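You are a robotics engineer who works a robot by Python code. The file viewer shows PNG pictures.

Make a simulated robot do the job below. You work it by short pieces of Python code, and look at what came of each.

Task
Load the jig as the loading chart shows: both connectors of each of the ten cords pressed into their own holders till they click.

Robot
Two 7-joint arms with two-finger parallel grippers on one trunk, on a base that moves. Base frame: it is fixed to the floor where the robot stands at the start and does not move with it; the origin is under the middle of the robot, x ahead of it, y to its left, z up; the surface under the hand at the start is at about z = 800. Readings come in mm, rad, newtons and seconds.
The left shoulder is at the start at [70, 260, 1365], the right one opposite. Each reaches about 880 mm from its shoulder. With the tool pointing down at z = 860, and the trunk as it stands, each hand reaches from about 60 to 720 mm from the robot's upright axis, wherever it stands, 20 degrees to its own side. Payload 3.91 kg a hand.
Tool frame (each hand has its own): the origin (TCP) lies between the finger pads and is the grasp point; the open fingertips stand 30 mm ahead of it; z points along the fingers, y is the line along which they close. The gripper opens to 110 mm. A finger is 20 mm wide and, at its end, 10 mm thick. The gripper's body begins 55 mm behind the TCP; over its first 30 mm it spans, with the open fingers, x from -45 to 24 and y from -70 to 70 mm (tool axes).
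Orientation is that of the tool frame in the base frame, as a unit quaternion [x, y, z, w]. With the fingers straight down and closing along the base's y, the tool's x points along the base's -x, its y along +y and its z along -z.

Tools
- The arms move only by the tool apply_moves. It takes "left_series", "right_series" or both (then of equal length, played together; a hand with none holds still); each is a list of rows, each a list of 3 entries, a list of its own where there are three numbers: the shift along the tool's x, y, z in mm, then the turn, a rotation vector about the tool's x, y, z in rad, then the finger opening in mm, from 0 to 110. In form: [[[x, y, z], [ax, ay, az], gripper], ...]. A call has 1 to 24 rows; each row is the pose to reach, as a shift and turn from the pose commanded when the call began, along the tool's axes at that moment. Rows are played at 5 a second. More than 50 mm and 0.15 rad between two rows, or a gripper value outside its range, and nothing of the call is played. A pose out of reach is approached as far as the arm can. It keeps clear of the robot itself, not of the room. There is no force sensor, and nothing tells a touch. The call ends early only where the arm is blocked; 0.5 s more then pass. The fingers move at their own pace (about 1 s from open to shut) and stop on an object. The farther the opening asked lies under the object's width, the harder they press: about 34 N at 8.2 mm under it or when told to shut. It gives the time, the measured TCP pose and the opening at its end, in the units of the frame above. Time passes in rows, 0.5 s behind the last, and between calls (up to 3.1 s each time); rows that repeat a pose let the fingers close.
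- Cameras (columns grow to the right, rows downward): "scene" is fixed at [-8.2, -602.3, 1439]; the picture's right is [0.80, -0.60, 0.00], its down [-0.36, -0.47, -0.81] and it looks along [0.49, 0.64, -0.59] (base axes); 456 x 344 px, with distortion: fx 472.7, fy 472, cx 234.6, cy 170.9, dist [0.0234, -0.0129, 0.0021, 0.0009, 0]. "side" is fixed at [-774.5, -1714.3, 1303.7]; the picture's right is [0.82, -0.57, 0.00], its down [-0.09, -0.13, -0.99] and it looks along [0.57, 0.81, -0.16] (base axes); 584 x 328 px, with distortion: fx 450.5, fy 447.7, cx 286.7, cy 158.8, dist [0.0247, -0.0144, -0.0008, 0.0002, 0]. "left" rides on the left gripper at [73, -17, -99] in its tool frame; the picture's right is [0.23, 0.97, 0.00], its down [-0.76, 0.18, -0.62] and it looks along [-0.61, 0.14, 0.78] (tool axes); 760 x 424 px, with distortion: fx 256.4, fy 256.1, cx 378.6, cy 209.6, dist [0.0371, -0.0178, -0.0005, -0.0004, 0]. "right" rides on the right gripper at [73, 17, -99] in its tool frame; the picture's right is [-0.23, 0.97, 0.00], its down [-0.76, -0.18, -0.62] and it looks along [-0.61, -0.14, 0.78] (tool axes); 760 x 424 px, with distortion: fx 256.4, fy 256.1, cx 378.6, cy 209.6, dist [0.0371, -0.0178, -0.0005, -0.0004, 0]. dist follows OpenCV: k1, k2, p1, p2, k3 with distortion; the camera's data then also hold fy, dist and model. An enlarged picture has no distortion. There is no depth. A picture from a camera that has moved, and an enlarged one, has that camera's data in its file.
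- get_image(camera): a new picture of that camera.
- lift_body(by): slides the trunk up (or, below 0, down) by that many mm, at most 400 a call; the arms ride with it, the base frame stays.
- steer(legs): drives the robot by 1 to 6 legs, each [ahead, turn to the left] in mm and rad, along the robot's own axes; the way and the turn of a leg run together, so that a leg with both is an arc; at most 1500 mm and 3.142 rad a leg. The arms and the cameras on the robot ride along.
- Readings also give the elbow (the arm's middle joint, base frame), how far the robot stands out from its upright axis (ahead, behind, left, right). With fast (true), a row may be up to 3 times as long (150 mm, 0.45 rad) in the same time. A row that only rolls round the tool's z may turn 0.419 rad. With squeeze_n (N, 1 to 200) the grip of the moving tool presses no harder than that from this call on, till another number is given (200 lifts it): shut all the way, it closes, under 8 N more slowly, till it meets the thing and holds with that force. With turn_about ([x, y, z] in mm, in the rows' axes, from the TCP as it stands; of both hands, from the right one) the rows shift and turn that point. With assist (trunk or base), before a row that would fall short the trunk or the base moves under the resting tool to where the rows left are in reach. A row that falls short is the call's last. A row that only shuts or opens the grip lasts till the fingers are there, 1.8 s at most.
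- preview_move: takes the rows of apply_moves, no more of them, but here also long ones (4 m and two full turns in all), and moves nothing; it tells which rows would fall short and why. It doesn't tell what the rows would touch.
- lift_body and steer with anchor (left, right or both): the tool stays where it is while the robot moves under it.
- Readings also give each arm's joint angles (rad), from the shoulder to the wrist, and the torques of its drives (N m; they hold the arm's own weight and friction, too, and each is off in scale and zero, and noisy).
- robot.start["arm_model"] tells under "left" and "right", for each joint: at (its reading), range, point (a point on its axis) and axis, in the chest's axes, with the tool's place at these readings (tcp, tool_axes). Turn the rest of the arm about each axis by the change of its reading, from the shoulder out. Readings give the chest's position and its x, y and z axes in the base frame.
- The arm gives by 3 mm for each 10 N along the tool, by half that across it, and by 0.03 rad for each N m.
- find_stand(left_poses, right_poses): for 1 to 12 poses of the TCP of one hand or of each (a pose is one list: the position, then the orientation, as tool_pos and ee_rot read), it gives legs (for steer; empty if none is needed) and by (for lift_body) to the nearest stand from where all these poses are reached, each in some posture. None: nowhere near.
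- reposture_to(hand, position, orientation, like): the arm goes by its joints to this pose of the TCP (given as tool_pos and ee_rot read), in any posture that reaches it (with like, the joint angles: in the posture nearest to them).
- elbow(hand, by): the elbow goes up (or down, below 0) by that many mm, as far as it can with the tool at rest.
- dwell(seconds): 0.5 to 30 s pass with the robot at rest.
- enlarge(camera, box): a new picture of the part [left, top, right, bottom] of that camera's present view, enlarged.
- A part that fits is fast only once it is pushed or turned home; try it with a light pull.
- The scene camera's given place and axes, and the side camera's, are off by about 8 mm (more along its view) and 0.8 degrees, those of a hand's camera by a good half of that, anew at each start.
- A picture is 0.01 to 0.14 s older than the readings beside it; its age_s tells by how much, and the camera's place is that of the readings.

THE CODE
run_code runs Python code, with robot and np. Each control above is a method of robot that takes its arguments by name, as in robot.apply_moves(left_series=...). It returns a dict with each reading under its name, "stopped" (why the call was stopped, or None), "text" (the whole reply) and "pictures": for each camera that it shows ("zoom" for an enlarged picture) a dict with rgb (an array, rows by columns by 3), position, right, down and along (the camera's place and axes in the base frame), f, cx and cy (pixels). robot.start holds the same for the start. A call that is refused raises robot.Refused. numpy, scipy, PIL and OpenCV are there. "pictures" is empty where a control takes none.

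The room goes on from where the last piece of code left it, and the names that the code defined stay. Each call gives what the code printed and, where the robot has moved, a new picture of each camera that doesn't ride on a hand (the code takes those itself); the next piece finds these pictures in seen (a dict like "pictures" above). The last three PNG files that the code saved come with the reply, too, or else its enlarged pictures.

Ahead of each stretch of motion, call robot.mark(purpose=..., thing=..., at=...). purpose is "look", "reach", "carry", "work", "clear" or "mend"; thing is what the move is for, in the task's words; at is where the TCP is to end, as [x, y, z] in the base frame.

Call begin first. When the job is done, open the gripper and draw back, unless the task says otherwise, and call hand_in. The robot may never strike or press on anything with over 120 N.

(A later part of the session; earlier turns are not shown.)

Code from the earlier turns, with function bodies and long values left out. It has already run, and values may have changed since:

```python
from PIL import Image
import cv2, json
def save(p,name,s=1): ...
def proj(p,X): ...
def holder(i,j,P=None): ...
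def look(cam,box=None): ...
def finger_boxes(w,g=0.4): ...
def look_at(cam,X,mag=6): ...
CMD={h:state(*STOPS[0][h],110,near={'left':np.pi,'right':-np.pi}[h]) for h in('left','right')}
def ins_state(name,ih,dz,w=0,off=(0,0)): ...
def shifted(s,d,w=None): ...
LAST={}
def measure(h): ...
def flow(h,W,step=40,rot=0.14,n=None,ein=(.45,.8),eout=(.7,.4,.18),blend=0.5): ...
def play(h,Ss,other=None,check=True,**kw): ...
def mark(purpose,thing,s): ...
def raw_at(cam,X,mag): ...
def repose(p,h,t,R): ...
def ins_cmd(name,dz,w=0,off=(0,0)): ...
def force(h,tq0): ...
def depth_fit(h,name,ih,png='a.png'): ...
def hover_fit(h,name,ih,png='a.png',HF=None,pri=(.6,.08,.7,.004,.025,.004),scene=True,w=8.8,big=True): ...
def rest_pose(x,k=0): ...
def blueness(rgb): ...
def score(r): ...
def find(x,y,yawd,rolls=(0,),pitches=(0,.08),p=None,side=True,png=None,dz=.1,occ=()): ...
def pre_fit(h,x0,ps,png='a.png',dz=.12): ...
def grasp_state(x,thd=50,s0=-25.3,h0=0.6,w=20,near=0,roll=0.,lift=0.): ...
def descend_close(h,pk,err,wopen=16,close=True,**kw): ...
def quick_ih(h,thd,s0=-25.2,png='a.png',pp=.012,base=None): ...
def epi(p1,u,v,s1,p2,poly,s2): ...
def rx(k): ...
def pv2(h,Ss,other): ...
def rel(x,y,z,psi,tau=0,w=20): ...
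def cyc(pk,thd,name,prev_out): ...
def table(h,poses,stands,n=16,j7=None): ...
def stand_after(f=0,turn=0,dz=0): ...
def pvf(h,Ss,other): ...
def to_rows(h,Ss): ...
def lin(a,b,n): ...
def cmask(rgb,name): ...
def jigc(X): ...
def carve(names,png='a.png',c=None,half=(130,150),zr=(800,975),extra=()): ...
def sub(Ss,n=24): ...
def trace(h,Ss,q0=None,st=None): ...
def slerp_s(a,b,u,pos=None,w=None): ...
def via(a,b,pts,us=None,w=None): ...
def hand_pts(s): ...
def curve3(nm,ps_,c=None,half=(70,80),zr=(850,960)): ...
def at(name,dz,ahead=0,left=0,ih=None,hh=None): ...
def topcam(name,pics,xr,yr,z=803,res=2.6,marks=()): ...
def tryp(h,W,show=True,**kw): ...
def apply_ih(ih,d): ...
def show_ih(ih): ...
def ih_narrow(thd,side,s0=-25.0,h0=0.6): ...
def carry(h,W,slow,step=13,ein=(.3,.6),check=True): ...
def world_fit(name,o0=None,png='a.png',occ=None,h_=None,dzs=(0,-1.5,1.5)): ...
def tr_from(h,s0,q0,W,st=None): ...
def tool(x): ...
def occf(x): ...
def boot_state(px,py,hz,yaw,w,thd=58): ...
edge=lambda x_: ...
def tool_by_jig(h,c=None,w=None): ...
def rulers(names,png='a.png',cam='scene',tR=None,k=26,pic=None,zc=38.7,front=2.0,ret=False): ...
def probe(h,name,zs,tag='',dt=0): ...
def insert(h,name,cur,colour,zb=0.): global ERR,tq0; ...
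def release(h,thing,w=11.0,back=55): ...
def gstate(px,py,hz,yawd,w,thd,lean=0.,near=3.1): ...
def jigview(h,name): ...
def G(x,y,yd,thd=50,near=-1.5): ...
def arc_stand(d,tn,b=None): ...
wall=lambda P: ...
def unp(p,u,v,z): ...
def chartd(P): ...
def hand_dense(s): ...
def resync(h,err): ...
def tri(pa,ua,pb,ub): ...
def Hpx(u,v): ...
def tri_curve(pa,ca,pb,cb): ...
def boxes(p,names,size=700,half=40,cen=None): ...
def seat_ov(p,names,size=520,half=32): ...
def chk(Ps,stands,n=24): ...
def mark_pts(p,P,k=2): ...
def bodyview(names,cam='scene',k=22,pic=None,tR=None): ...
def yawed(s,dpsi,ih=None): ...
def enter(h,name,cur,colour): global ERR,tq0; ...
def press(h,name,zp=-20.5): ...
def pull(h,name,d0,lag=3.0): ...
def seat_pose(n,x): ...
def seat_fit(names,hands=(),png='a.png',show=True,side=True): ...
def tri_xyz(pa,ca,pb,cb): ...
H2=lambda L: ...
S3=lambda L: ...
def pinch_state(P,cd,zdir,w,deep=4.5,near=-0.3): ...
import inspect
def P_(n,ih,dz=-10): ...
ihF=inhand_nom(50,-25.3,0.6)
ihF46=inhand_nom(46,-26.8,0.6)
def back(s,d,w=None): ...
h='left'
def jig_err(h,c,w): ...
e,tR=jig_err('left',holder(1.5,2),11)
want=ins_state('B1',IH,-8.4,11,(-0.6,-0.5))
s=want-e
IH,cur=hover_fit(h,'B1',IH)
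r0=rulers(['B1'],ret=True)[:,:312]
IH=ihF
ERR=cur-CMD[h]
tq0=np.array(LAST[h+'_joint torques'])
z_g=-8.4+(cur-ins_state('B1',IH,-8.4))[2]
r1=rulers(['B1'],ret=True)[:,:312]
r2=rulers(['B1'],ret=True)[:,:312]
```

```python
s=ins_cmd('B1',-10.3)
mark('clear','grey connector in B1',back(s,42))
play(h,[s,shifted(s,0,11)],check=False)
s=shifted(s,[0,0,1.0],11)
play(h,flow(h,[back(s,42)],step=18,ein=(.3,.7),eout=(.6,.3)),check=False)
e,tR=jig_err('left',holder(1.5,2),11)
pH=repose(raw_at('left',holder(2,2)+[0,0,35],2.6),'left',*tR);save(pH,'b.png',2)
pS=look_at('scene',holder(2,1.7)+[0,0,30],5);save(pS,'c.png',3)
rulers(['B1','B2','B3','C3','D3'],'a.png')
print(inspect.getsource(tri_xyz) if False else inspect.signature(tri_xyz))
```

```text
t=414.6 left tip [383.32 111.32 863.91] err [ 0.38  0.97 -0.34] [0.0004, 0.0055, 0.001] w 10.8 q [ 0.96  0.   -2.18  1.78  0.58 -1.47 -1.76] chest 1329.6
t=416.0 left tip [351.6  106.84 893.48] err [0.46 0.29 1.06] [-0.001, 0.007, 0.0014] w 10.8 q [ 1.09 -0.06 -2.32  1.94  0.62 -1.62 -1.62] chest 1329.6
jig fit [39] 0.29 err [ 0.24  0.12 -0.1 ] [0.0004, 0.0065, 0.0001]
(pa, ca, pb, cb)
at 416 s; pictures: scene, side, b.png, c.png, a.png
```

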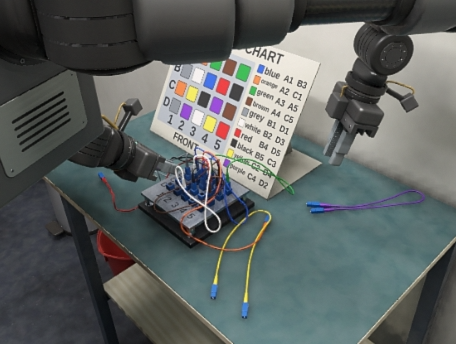

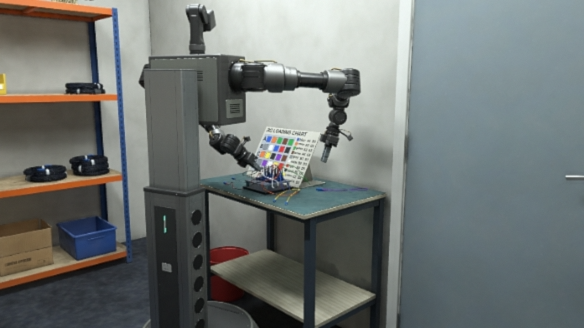

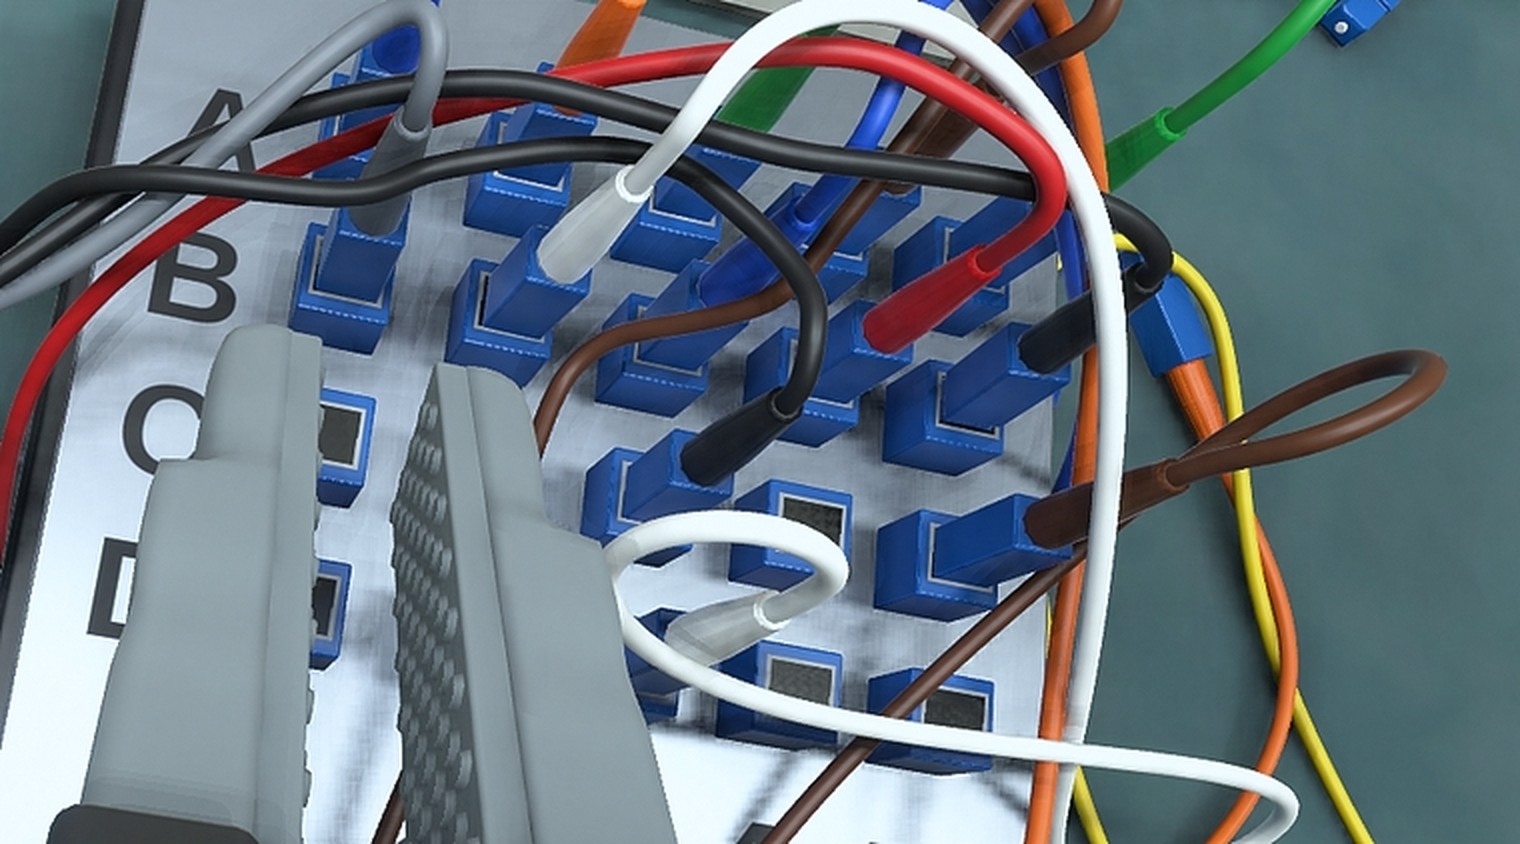

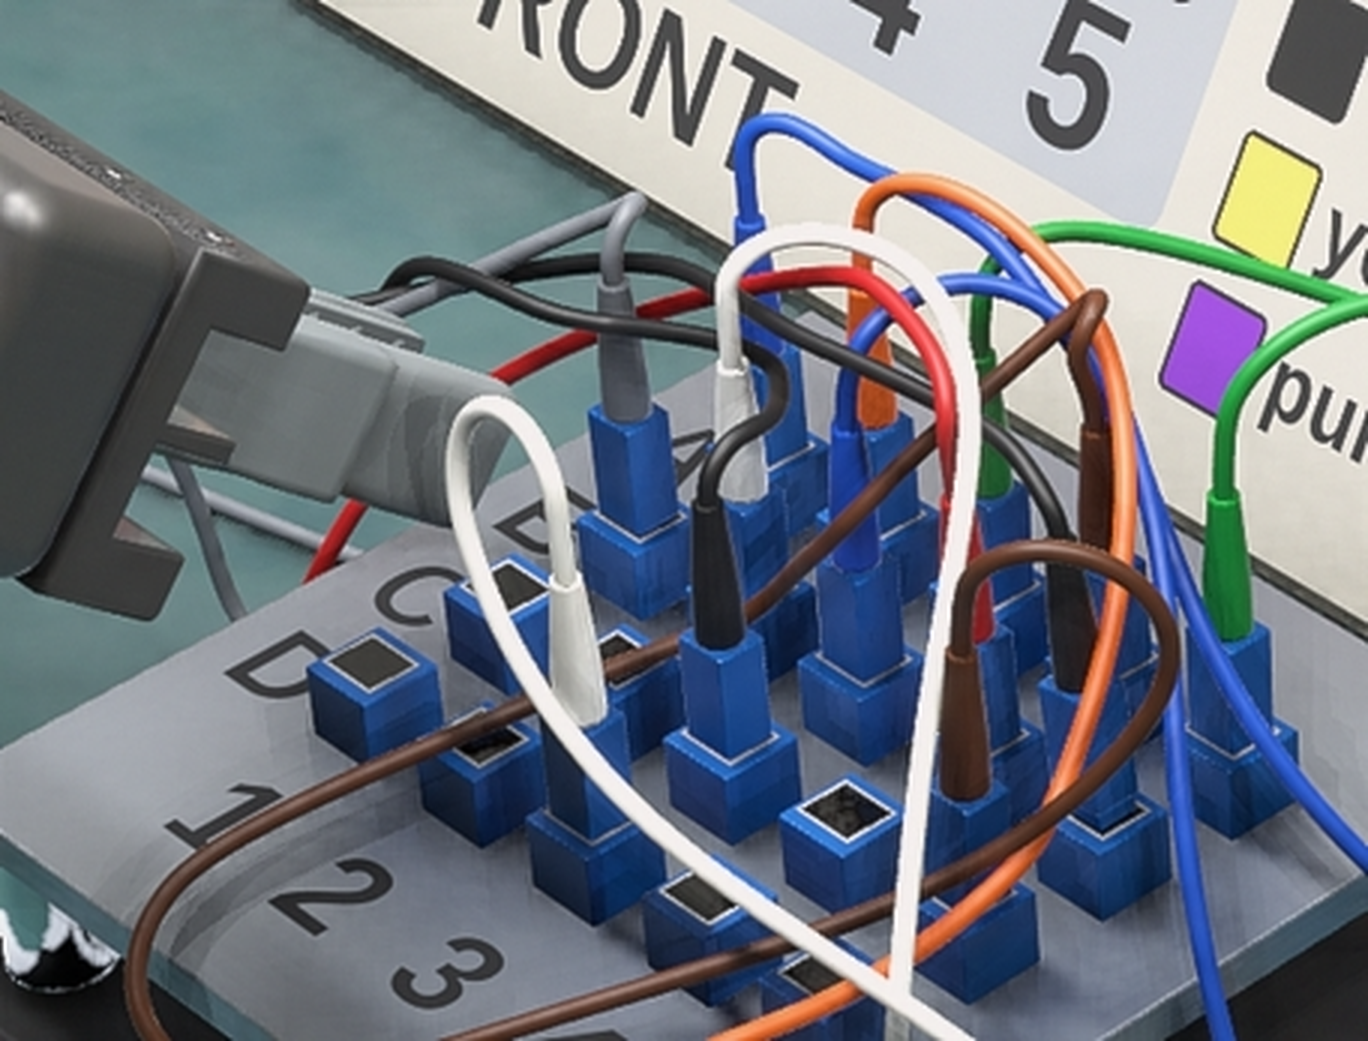

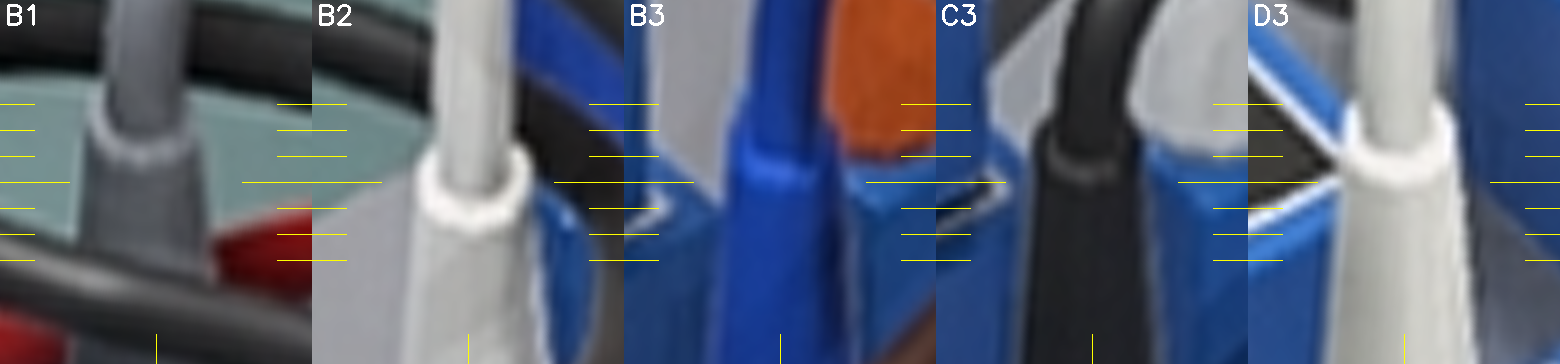

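```python
im1=rulers(['B1','B2','A1','A2','C3'],cam='left',tR=tR,ret=True)
im2=rulers(['B1','B2','A1','A2','C3'],cam='side',ret=True)
Image.fromarray(np.vstack([im1,im2])).save('a.png')
Image.fromarray(bodyview(['B1','B2','B3','A2','C3'],cam='left',tR=tR,k=18)).save('b.png')
Image.fromarray(bodyview(['B1','B3','C3','A5'],cam='scene',k=18)).save('c.png')
```

```text
at 416 s; pictures: a.png, b.png, c.png
```

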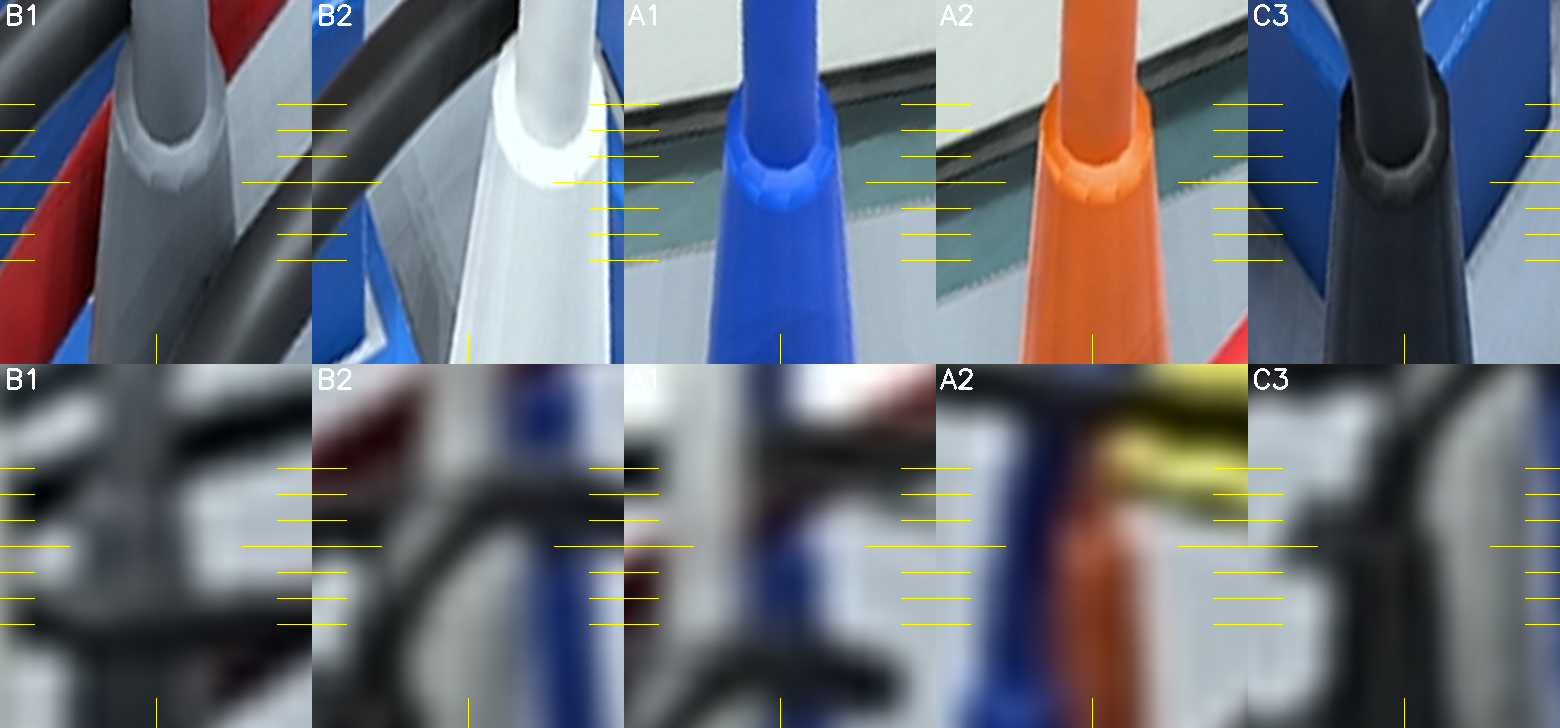

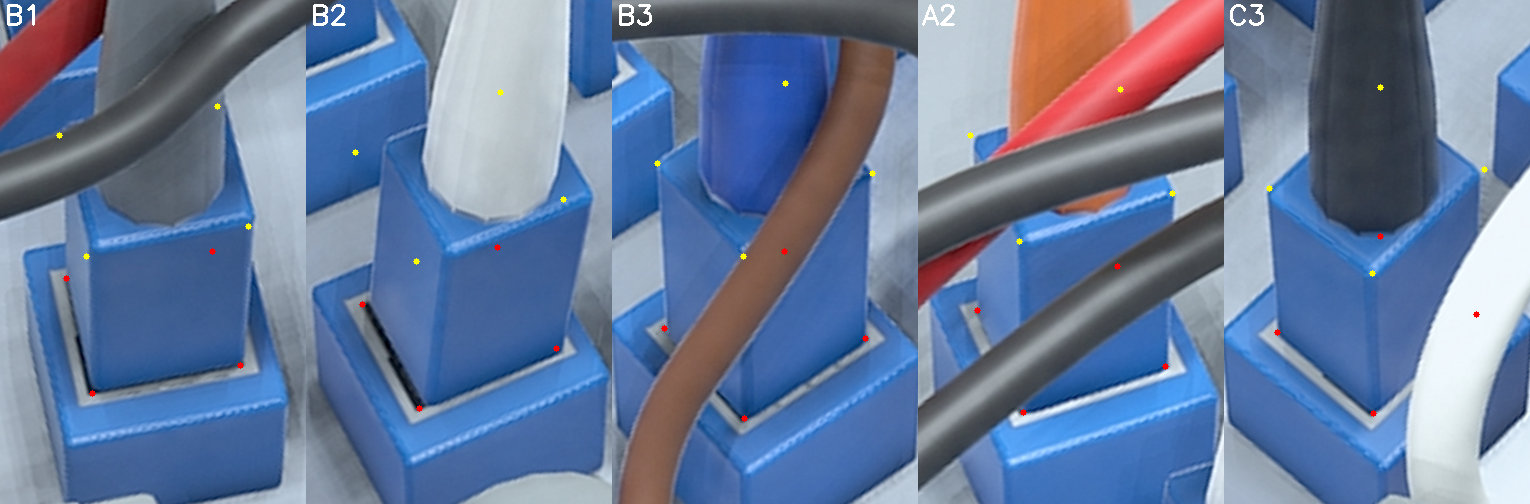

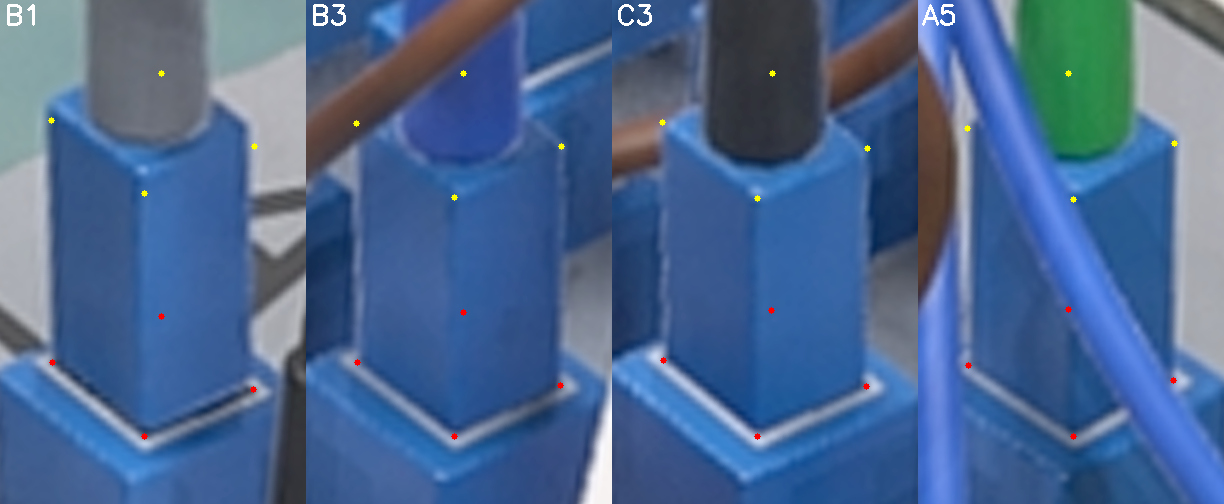

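```python
IH=ihF;e=np.array([0.1,0.1,-0.3,0,0.005,0.003,0])
tgt=ins_state('B1',IH,-8.3,11,(-0.1,-0.1))-e
mark('mend','grey connector in B1',tgt)
play(h,flow(h,[tgt],step=15,eout=(.6,.3,.1))+[tgt,shifted(tgt,0,0)],check=False)
e,tR=jig_err('left',holder(1.5,2),8.8)
print('tool vs nominal',CMD[h]+e-ins_state('B1',IH,-8.3))
r0=rulers(['B1'],ret=True)[:,:312]
z=look_at('left',holder(1,0)+[0,0,12],4);save(z,'b.png',1.4)
Image.fromarray(r0).save('a.png')
```

```text
t=418.2 left tip [382.56 110.68 869.17] err [0.1  0.04 0.92] [-0.0009, 0.0036, -0.0016] w 7.8 q [ 0.97  0.01 -2.17  1.8   0.56 -1.48 -1.75] chest 1329.6
jig fit [25] 0.32 err [0.08 0.13 0.28] [0.0003, 0.0038, -0.0013]
tool vs nominal [-0.11 -0.08  0.58  0.   -0.   -0.    0.  ]
at 418 s; pictures: scene, side, b.png, a.png
```

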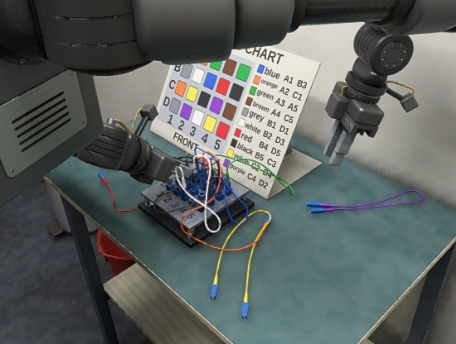

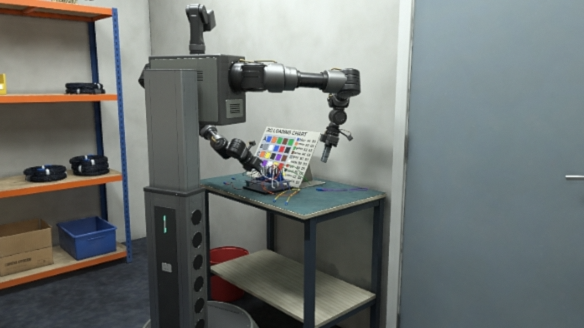

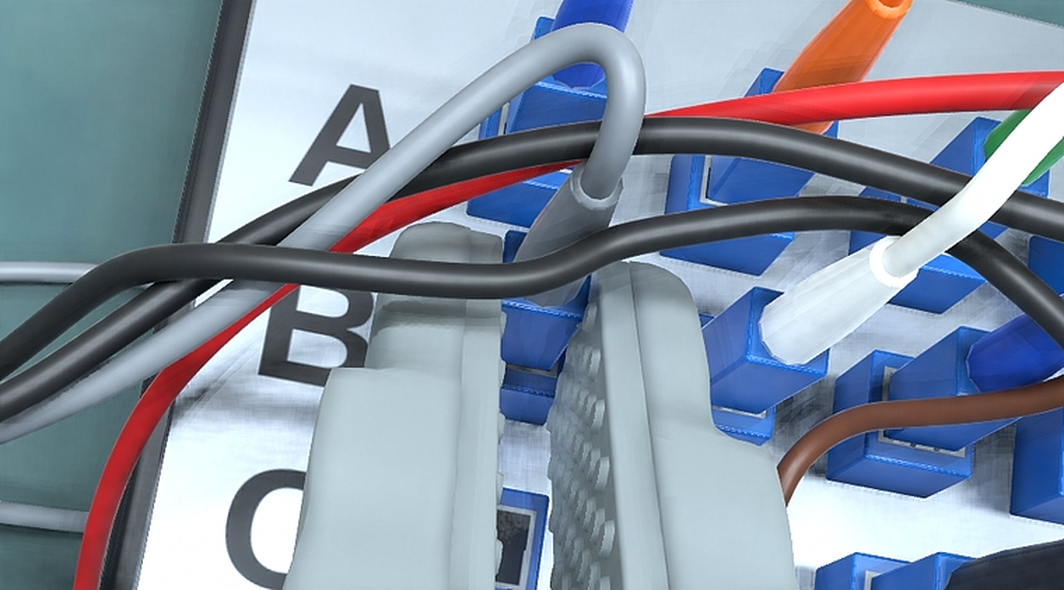

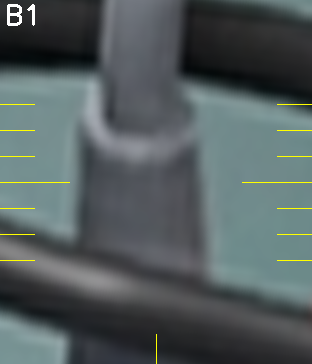

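```python
g0=CMD[h].copy();tq0=np.array(LAST[h+'_joint torques'])
def dn(g,d): return shifted(g,[0,0,-d])
play(h,[dn(g0,d) for d in(1.5,3.5,5.5,7.5,7.5)],check=False);F=force(h,tq0);print('force',F)
e1,tR=jig_err('left',holder(1.5,2),8.8)
r1=rulers(['B1'],ret=True)[:,:312];Image.fromarray(np.hstack([r0,r1])).save('a.png')
```

```text
t=419.3 left tip [381.93 110.11 867.71] err [-0.53 -0.53  6.96] [0.0027, 0.0153, 0.0029] w 7.8 q [ 0.98 -0.01 -2.2   1.78  0.57 -1.48 -1.73] chest 1328.2
force [  1.43  -2.41 -18.37]
jig fit [27] 0.36 err [-0.07  0.08  6.3 ] [0.0037, 0.0164, 0.0041]
at 419 s; pictures: scene, side, a.png
```

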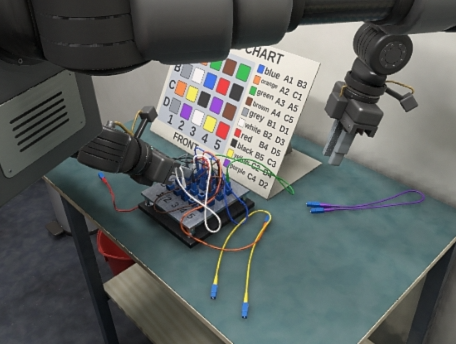

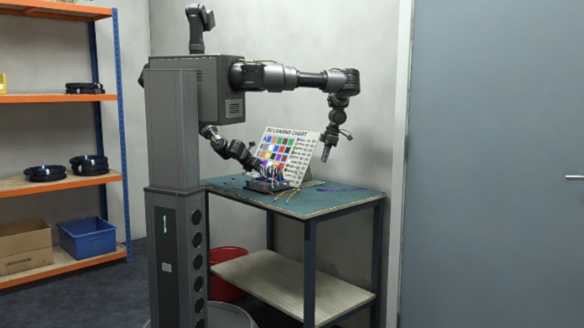

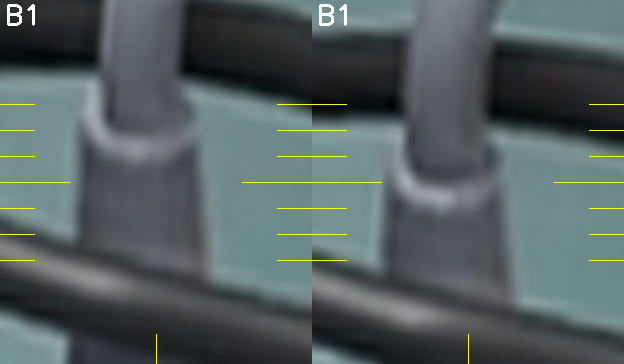

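```python
play(h,[dn(g0,d) for d in(4.5,1.5,-0.4,-0.4)],check=False);F=force(h,tq0);print('force',F)
e2,tR=jig_err('left',holder(1.5,2),8.8)
r2=rulers(['B1'],ret=True)[:,:312];Image.fromarray(np.hstack([r0,r1,r2])).save('a.png')
```

```text
t=420.2 left tip [383.97 110.9  867.47] err [ 1.51  0.25 -1.18] [-0.002, -0.0007, 0.0031] w 7.8 q [ 0.97  0.01 -2.16  1.8   0.55 -1.48 -1.75] chest 1329.3
force [-4.29  1.82  6.2 ]
jig fit [26] 0.25 err [ 0.14  0.15 -1.45] [-0.0008, -0.0003, 0.0034]
at 420 s; pictures: scene, side, a.png
```

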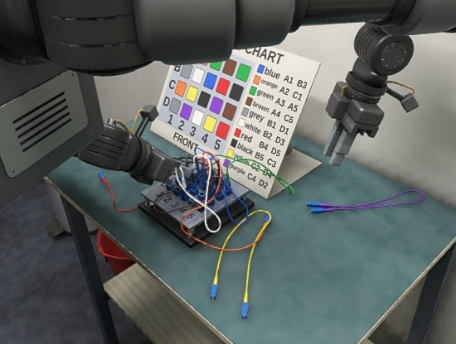

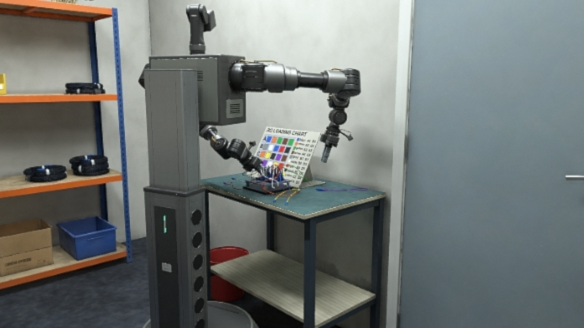

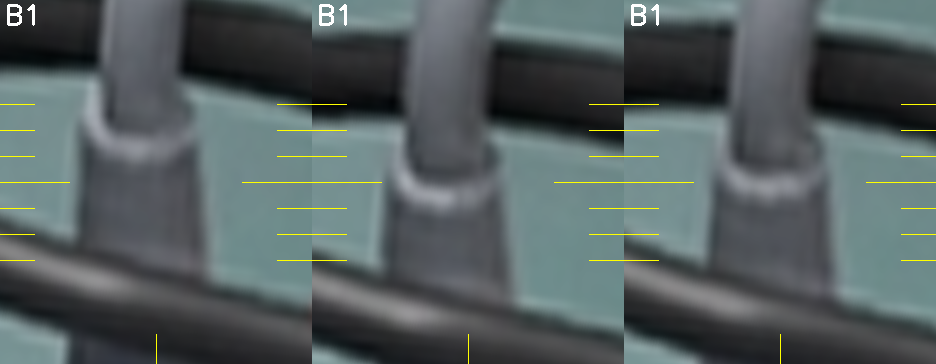

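```python
s=dn(g0,1.6)
mark('clear','grey connector in B1',back(s,42))
play(h,[s,s,shifted(s,0,11.3)],check=False)
r3=rulers(['B1'],ret=True)[:,:312];Image.fromarray(np.hstack([r0,r1,r2,r3])).save('a.png')
e3,tR=jig_err('left',holder(1.5,2),11)
z=look_at('left',holder(1,0)+[0,0,12],4);save(z,'b.png',1.4)
```

```text
t=421.2 left tip [381.64 110.28 867.46] err [-0.83 -0.37  0.81] [0.0014, 0.002, 0.0056] w 12.0 q [ 0.97  0.01 -2.16  1.79  0.55 -1.48 -1.75] chest 1328.7
jig fit [31] 0.34 err [0.24 0.12 0.49] [0.0011, 0.002, 0.0053]
at 421 s; pictures: scene, side, a.png, b.png
```

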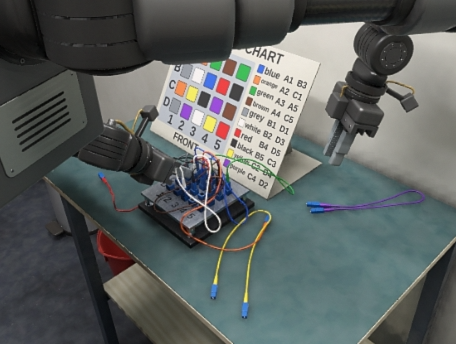

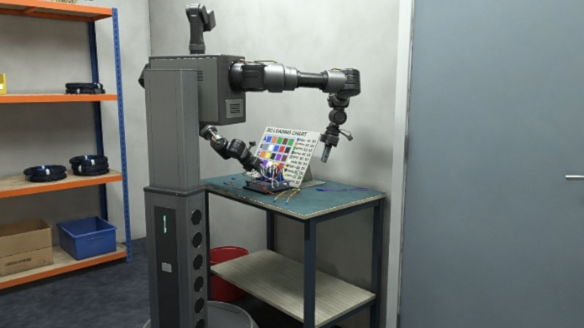

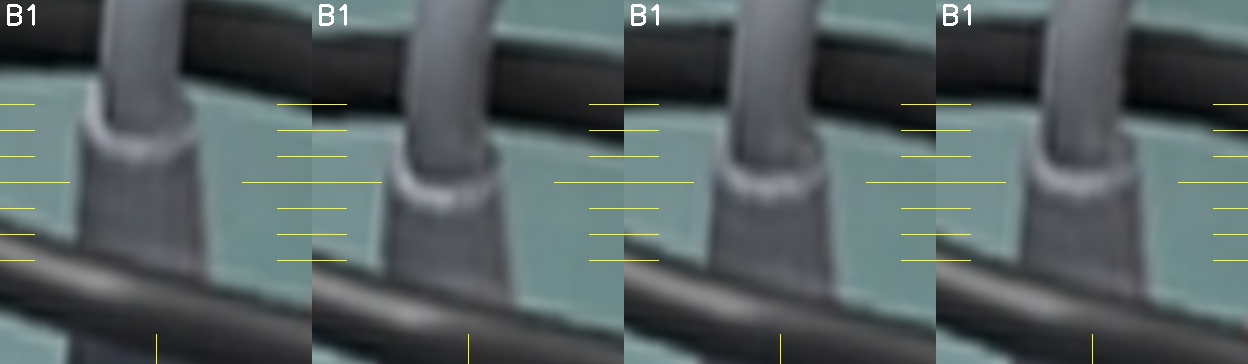

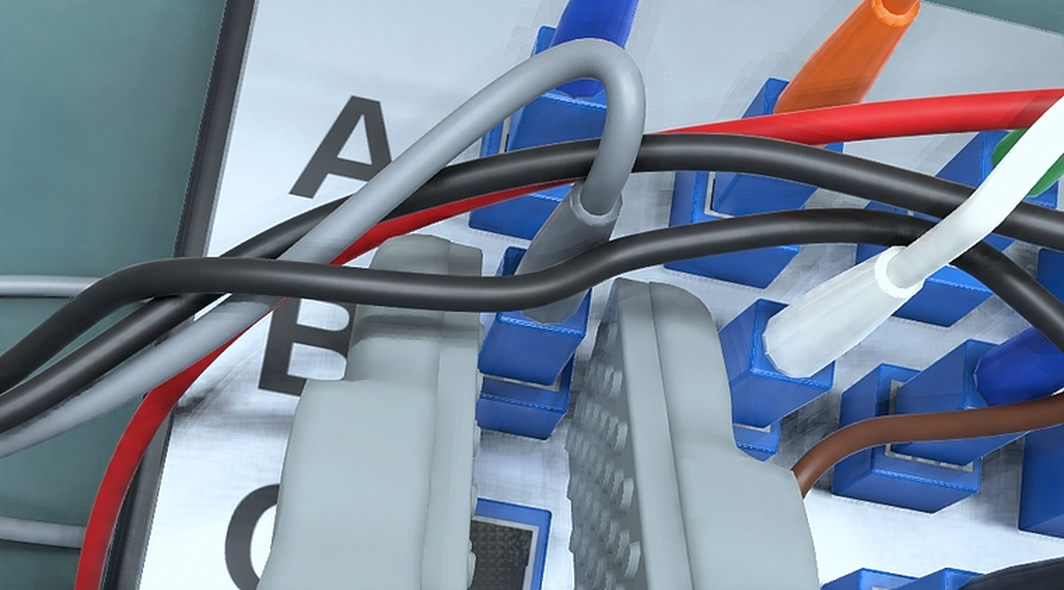

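```python
def show3(nm,a,b):
    X=tri_xyz(pH,H2(a),pS,S3(b));X=np.array(X)[:,:3];print(nm);print(np.round(jigc(X),2).tolist());return X
Wa=show3('white arch',[(775,608),(825,590),(843,565),(810,535),(740,522),(680,523),(630,545),(612,580),(630,630),(700,675),(800,712),(900,735),(1050,752)],[(567,585),(562,500),(545,440),(500,402),(470,412),(455,460),(468,540),(500,630),(560,720),(640,800),(760,890),(880,975),(960,1035)])
Ba=show3('black C3 leg',[(785,400),(808,360),(812,300),(770,240),(710,185),(650,155),(560,152),(450,170),(380,190),(280,188),(130,180)],[(708,495),(718,450),(760,420),(780,385),(765,355),(715,338),(620,325),(550,308),(470,275),(420,265),(390,290)])
Br=show3('brown',[(870,200),(820,255),(770,297),(690,318),(610,338),(565,380),(540,440)],[(1090,300),(990,385),(900,470),(820,545),(750,608),(680,642),(620,665),(520,705),(400,755),(250,825)])
Wl=show3('white B2 leg',[(640,180),(700,110),(770,35),(860,8),(950,40),(1040,110),(1095,220),(1112,350),(1105,500),(1085,650),(1070,760)],[(733,365),(728,290),(745,250),(820,232),(900,255),(945,310),(965,390),(960,520),(935,660),(912,820),(900,980),(897,1035)])
```

```text
white arch
[[2.38, 4.09, -13.47], [2.05, 4.69, -24.92], [3.09, 2.73, 64.37], [2.9, 2.73, 57.76], [2.92, 2.41, 58.99], [1.56, 3.87, -40.4], [2.97, 2.12, 49.84], [3.05, 2.17, 42.27], [3.14, 2.45, 30.9], [3.22, 2.97, 22.42], [3.29, 3.58, 19.73], [3.67, 3.07, 61.75], [3.75, 3.28, 75.03]]
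black C3 leg
[[2.62, 2.31, 71.22], [2.35, 2.48, 66.91], [1.6, 2.94, 45.36], [1.6, 2.52, 55.03], [1.04, 2.46, 41.7], [0.87, 2.2, 38.35], [0.97, 1.74, 38.64], [0.54, 1.42, 12.83], [1.37, 0.92, 38.29], [1.49, 0.46, 38.99], [1.51, -0.21, 34.59]]
brown
[[0.78, 3.39, 36.73], [1.0, 3.26, 31.32], [1.18, 3.11, 25.75], [1.21, 2.82, 17.36], [1.24, 2.51, 8.4], [1.46, 2.33, 3.67], [1.84, 2.24, 2.64]]
white B2 leg
[[0.02, 2.69, 1.19], [1.04, 2.17, 54.07], [-0.01, 2.79, 36.3], [0.54, 2.75, 59.71], [0.52, 3.22, 58.1], [0.74, 3.68, 57.72], [1.84, 3.28, 78.68], [2.17, 3.57, 72.61], [2.04, 4.89, 32.48], [2.64, 5.31, 16.98], [3.14, 5.73, 1.84]]
at 421 s; pictures: none, as the robot has not moved
```

```python
print(finger_boxes(10,0))
p=look('left');
t,R=measure('left');ph=repose(raw_at('left',t+R@[0,0,0],3),'left',t,R)
im=cv2.resize(ph['rgb'],None,fx=2,fy=2)
w=LAST['left_gripper_width'];print(w)
for lo,hi in finger_boxes(w,0):
    pts=np.array([[x,y,z] for x in(lo[0],hi[0]) for y in(lo[1],hi[1]) for z in(lo[2],hi[2])])
    uv=proj(ph,t+pts@R.T)*2
    for i in range(8):
        for j in range(i):
            if bin(i^j).count('1')==1: cv2.line(im,tuple(uv[i].astype(int)),tuple(uv[j].astype(int)),(255,255,0),1)
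Image.fromarray(im).save('a.png')
```

```text
[(array([-10. ,   4.9,   2. ]), array([10. , 15.5, 30. ])), (array([-10. ,   4.9, -55. ]), array([10., 22.,  2.])), (array([-10. , -15.5,   2. ]), array([10. , -4.9, 30. ])), (array([-10., -22., -55.]), array([10. , -4.9,  2. ])), (array([ -25.,  -70., -120.]), array([ 25.,  70., -54.]))]
12.0
at 421 s; pictures: a.png
```

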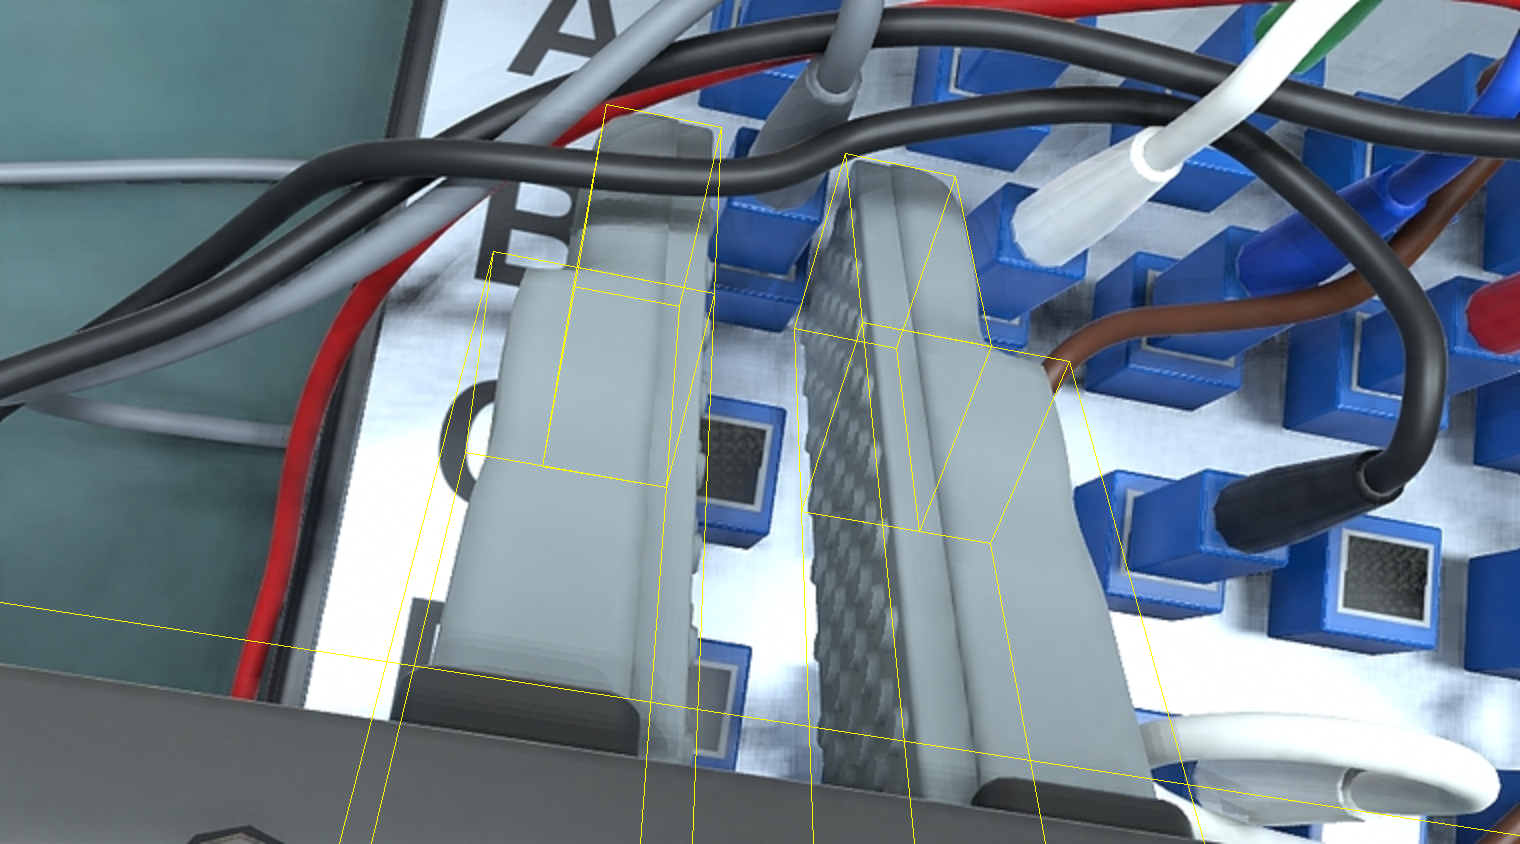

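```python
print(robot.get_image(camera='left').get('left_gripper_width'))
e=np.array([0.15,0.1,0.3,0,0.004,0.003,0]);IH=ihF46
def b2p(d,off=(0,0),dz=-8.8,w=10.2): return back(ins_state('B2',IH,dz,w,off)-e,d)
s=CMD[h].copy()
Ss=flow(h,[back(shifted(s,[0,0,.5]),36)],step=18,ein=(.3,.7),eout=())
a0=CMD[h].copy();CMD[h]=Ss[-1]
W=[shifted(back(s,46,10.2),[0,-3,17]),shifted(b2p(41),[0,4,25]),shifted(b2p(36,(0,-1)),[0,0,14]),b2p(27,(0,-1.0))]
S2=flow(h,W,step=16,ein=(),eout=(.7,.4,.2));CMD[h]=a0
for q in S2: q[6]=10.2
print(np.round(jigc(np.array(Ss+S2)[:,:3]),2))
play(h,Ss,check=False) if False else None
mark('mend','white connector in B2',W[-1])
play(h,Ss+S2)
e,tR=jig_err('left',holder(1.5,2),10.2)
pH=repose(raw_at('left',holder(1.5,1.5)+[0,0,25],3),'left',*tR);save(pH,'b.png',2)
pS=look_at('scene',holder(2,1.7)+[0,0,30],5);save(pS,'c.png',3)
rulers(['B1','B2','B3','C3','D3'],'a.png')
```

```text
None
[[ 1.26  1.01 10.42]
 [ 1.53  1.01 15.97]
 [ 1.91  1.01 23.89]
 [ 2.29  1.   31.82]
 [ 2.47  1.1  45.23]
 [ 2.53  1.36 57.33]
 [ 2.35  1.85 60.16]
 [ 2.2   2.03 47.12]
 [ 2.08  2.04 37.54]
 [ 2.01  2.04 32.07]
 [ 1.97  2.04 29.34]]
t=423.8 left tip [366.24  82.87 889.5 ] err [ 0.22 -0.59  1.55] [-0.0021, 0.005, 0.0038] w 9.5 q [ 0.91 -0.02 -2.07  1.85  0.62 -1.58 -1.93] chest 1330.1
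jig fit [40] 0.32 err [ 0.53 -0.16  1.21] [-0.0014, 0.005, 0.0042]
at 424 s; pictures: scene, side, b.png, c.png, a.png
```

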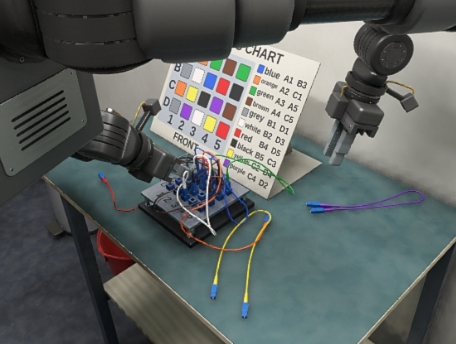

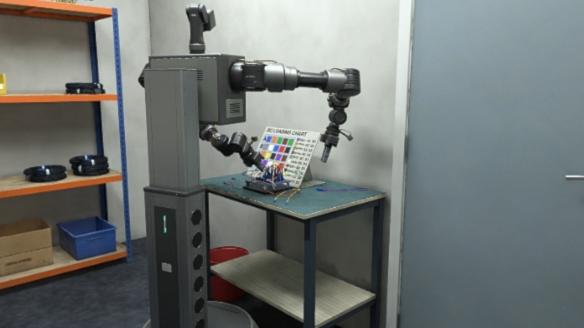

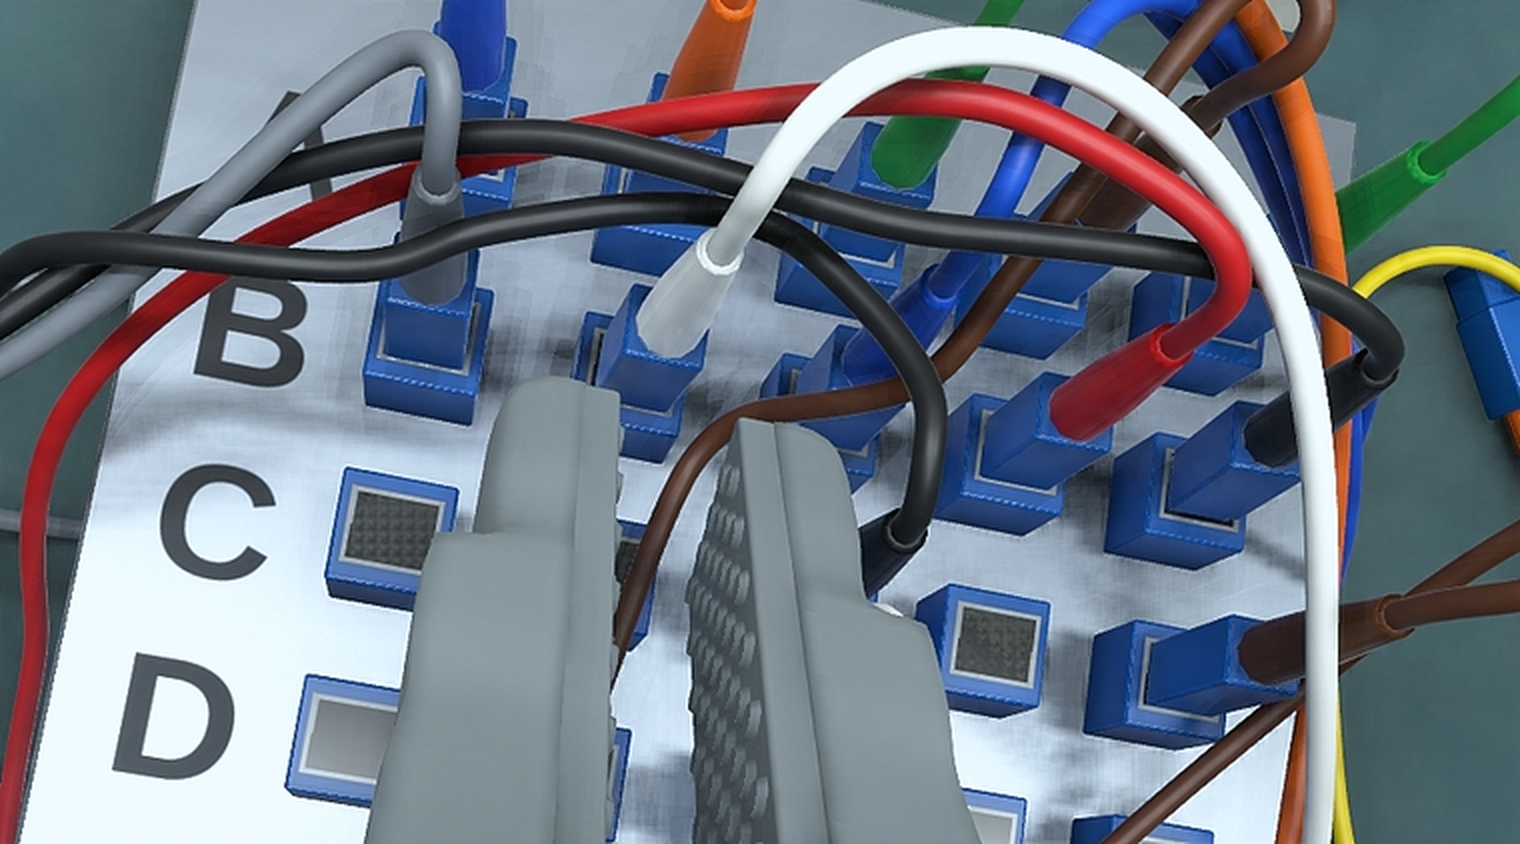

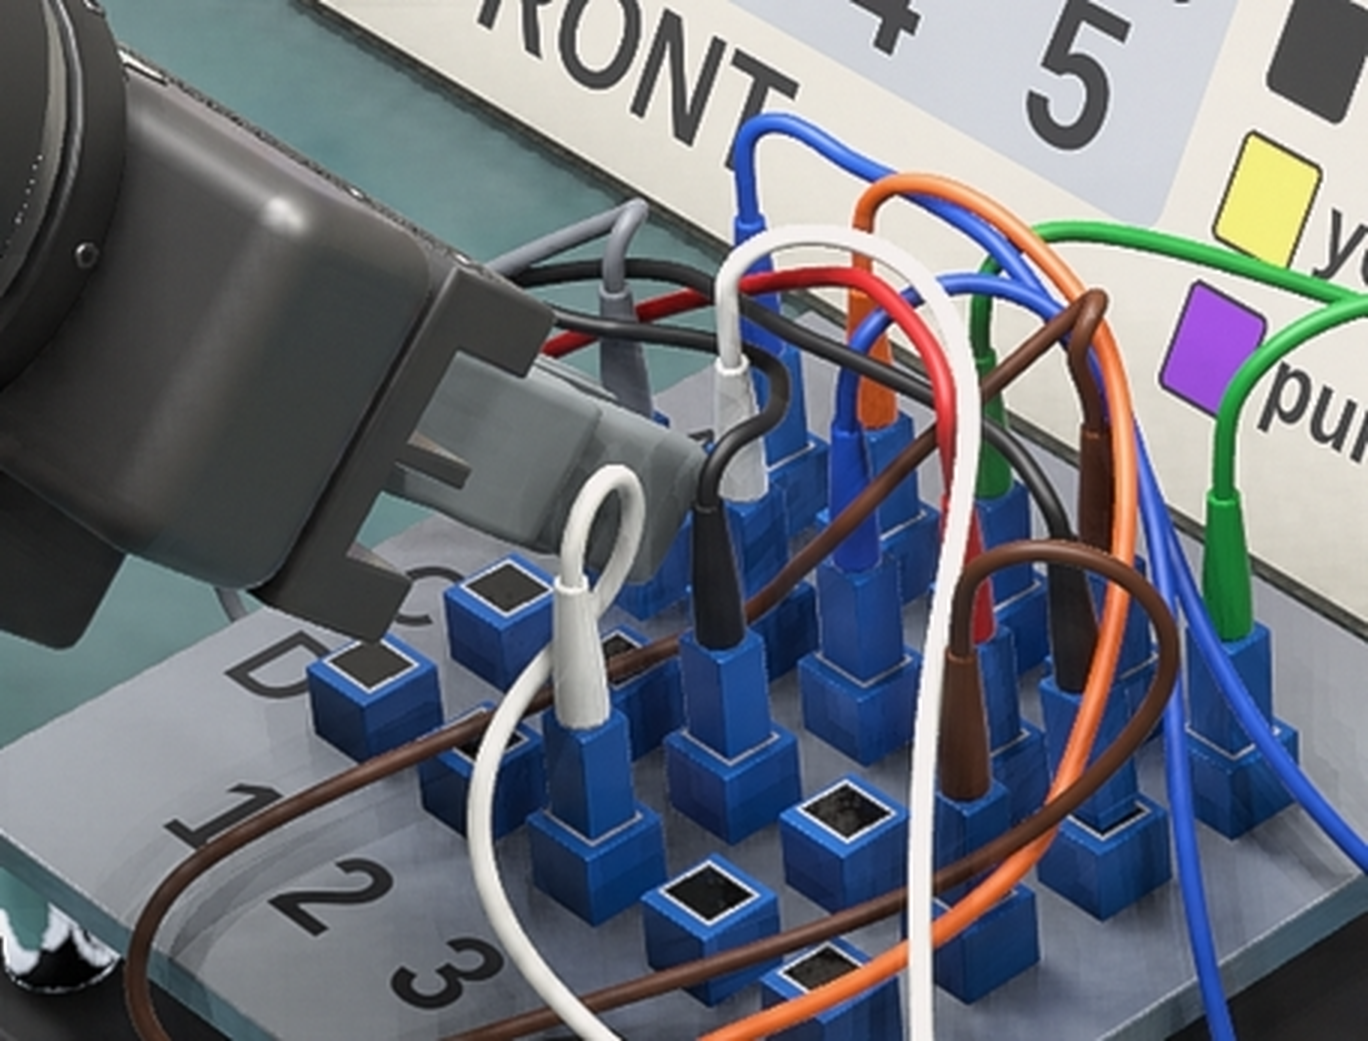

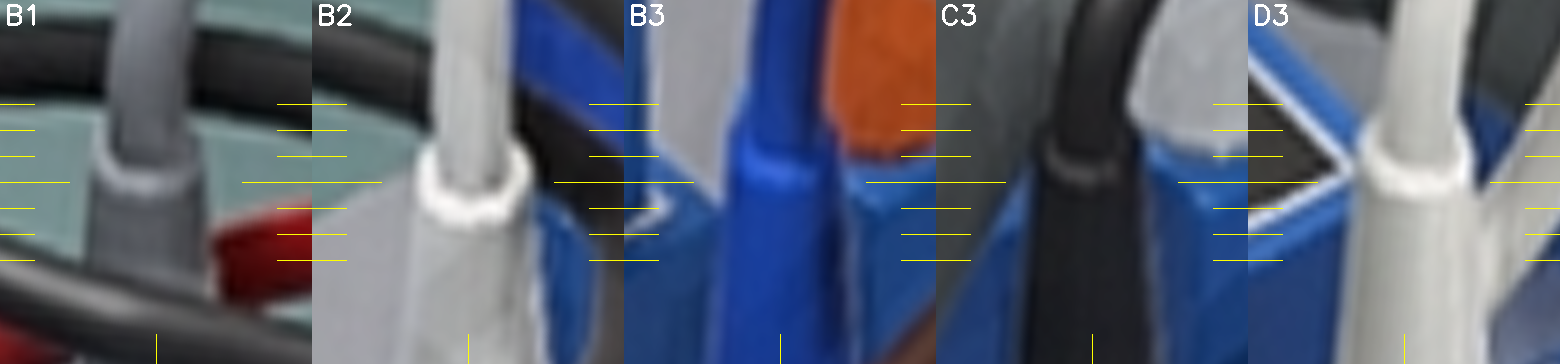

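```python
e=np.array([0.35,-0.1,0.7,-0.001,0.005,0.004,0])
Ss=[b2p(22,(0,-1.1)),b2p(15,(0,-1.2)),b2p(9,(-.2,-1.2)),b2p(5,(-.3,-1.0)),b2p(2,(-.4,-0.5)),b2p(0,(-.5,-0.3))]
mark('mend','white connector in B2',Ss[-1])
play(h,Ss,check=False)
e1,tR=jig_err('left',holder(1.5,2),10.2);print(CMD[h]+e1-ins_state('B2',IH,-8.8))
pH=repose(raw_at('left',holder(1.3,1.3)+[0,0,20],3.6),'left',*tR);save(pH,'b.png',2)
pS=look_at('scene',holder(2,1.7)+[0,0,30],5);save(pS,'c.png',3)
rulers(['B1','B2','B3','C3','D3'],'a.png')
```

```text
t=425.3 left tip [384.09  85.6  870.05] err [-0.34 -1.14  1.33] [-0.0039, 0.004, 0.0034] w 9.6 q [ 0.83  0.   -1.98  1.76  0.58 -1.49 -1.99] chest 1330.1
jig fit [25] 0.3 err [-0.09 -0.01  1.57] [-0.003, 0.0039, 0.0035]
[-0.9  -0.28  0.87 -0.   -0.   -0.   10.2 ]
at 425 s; pictures: scene, side, b.png, c.png, a.png
```

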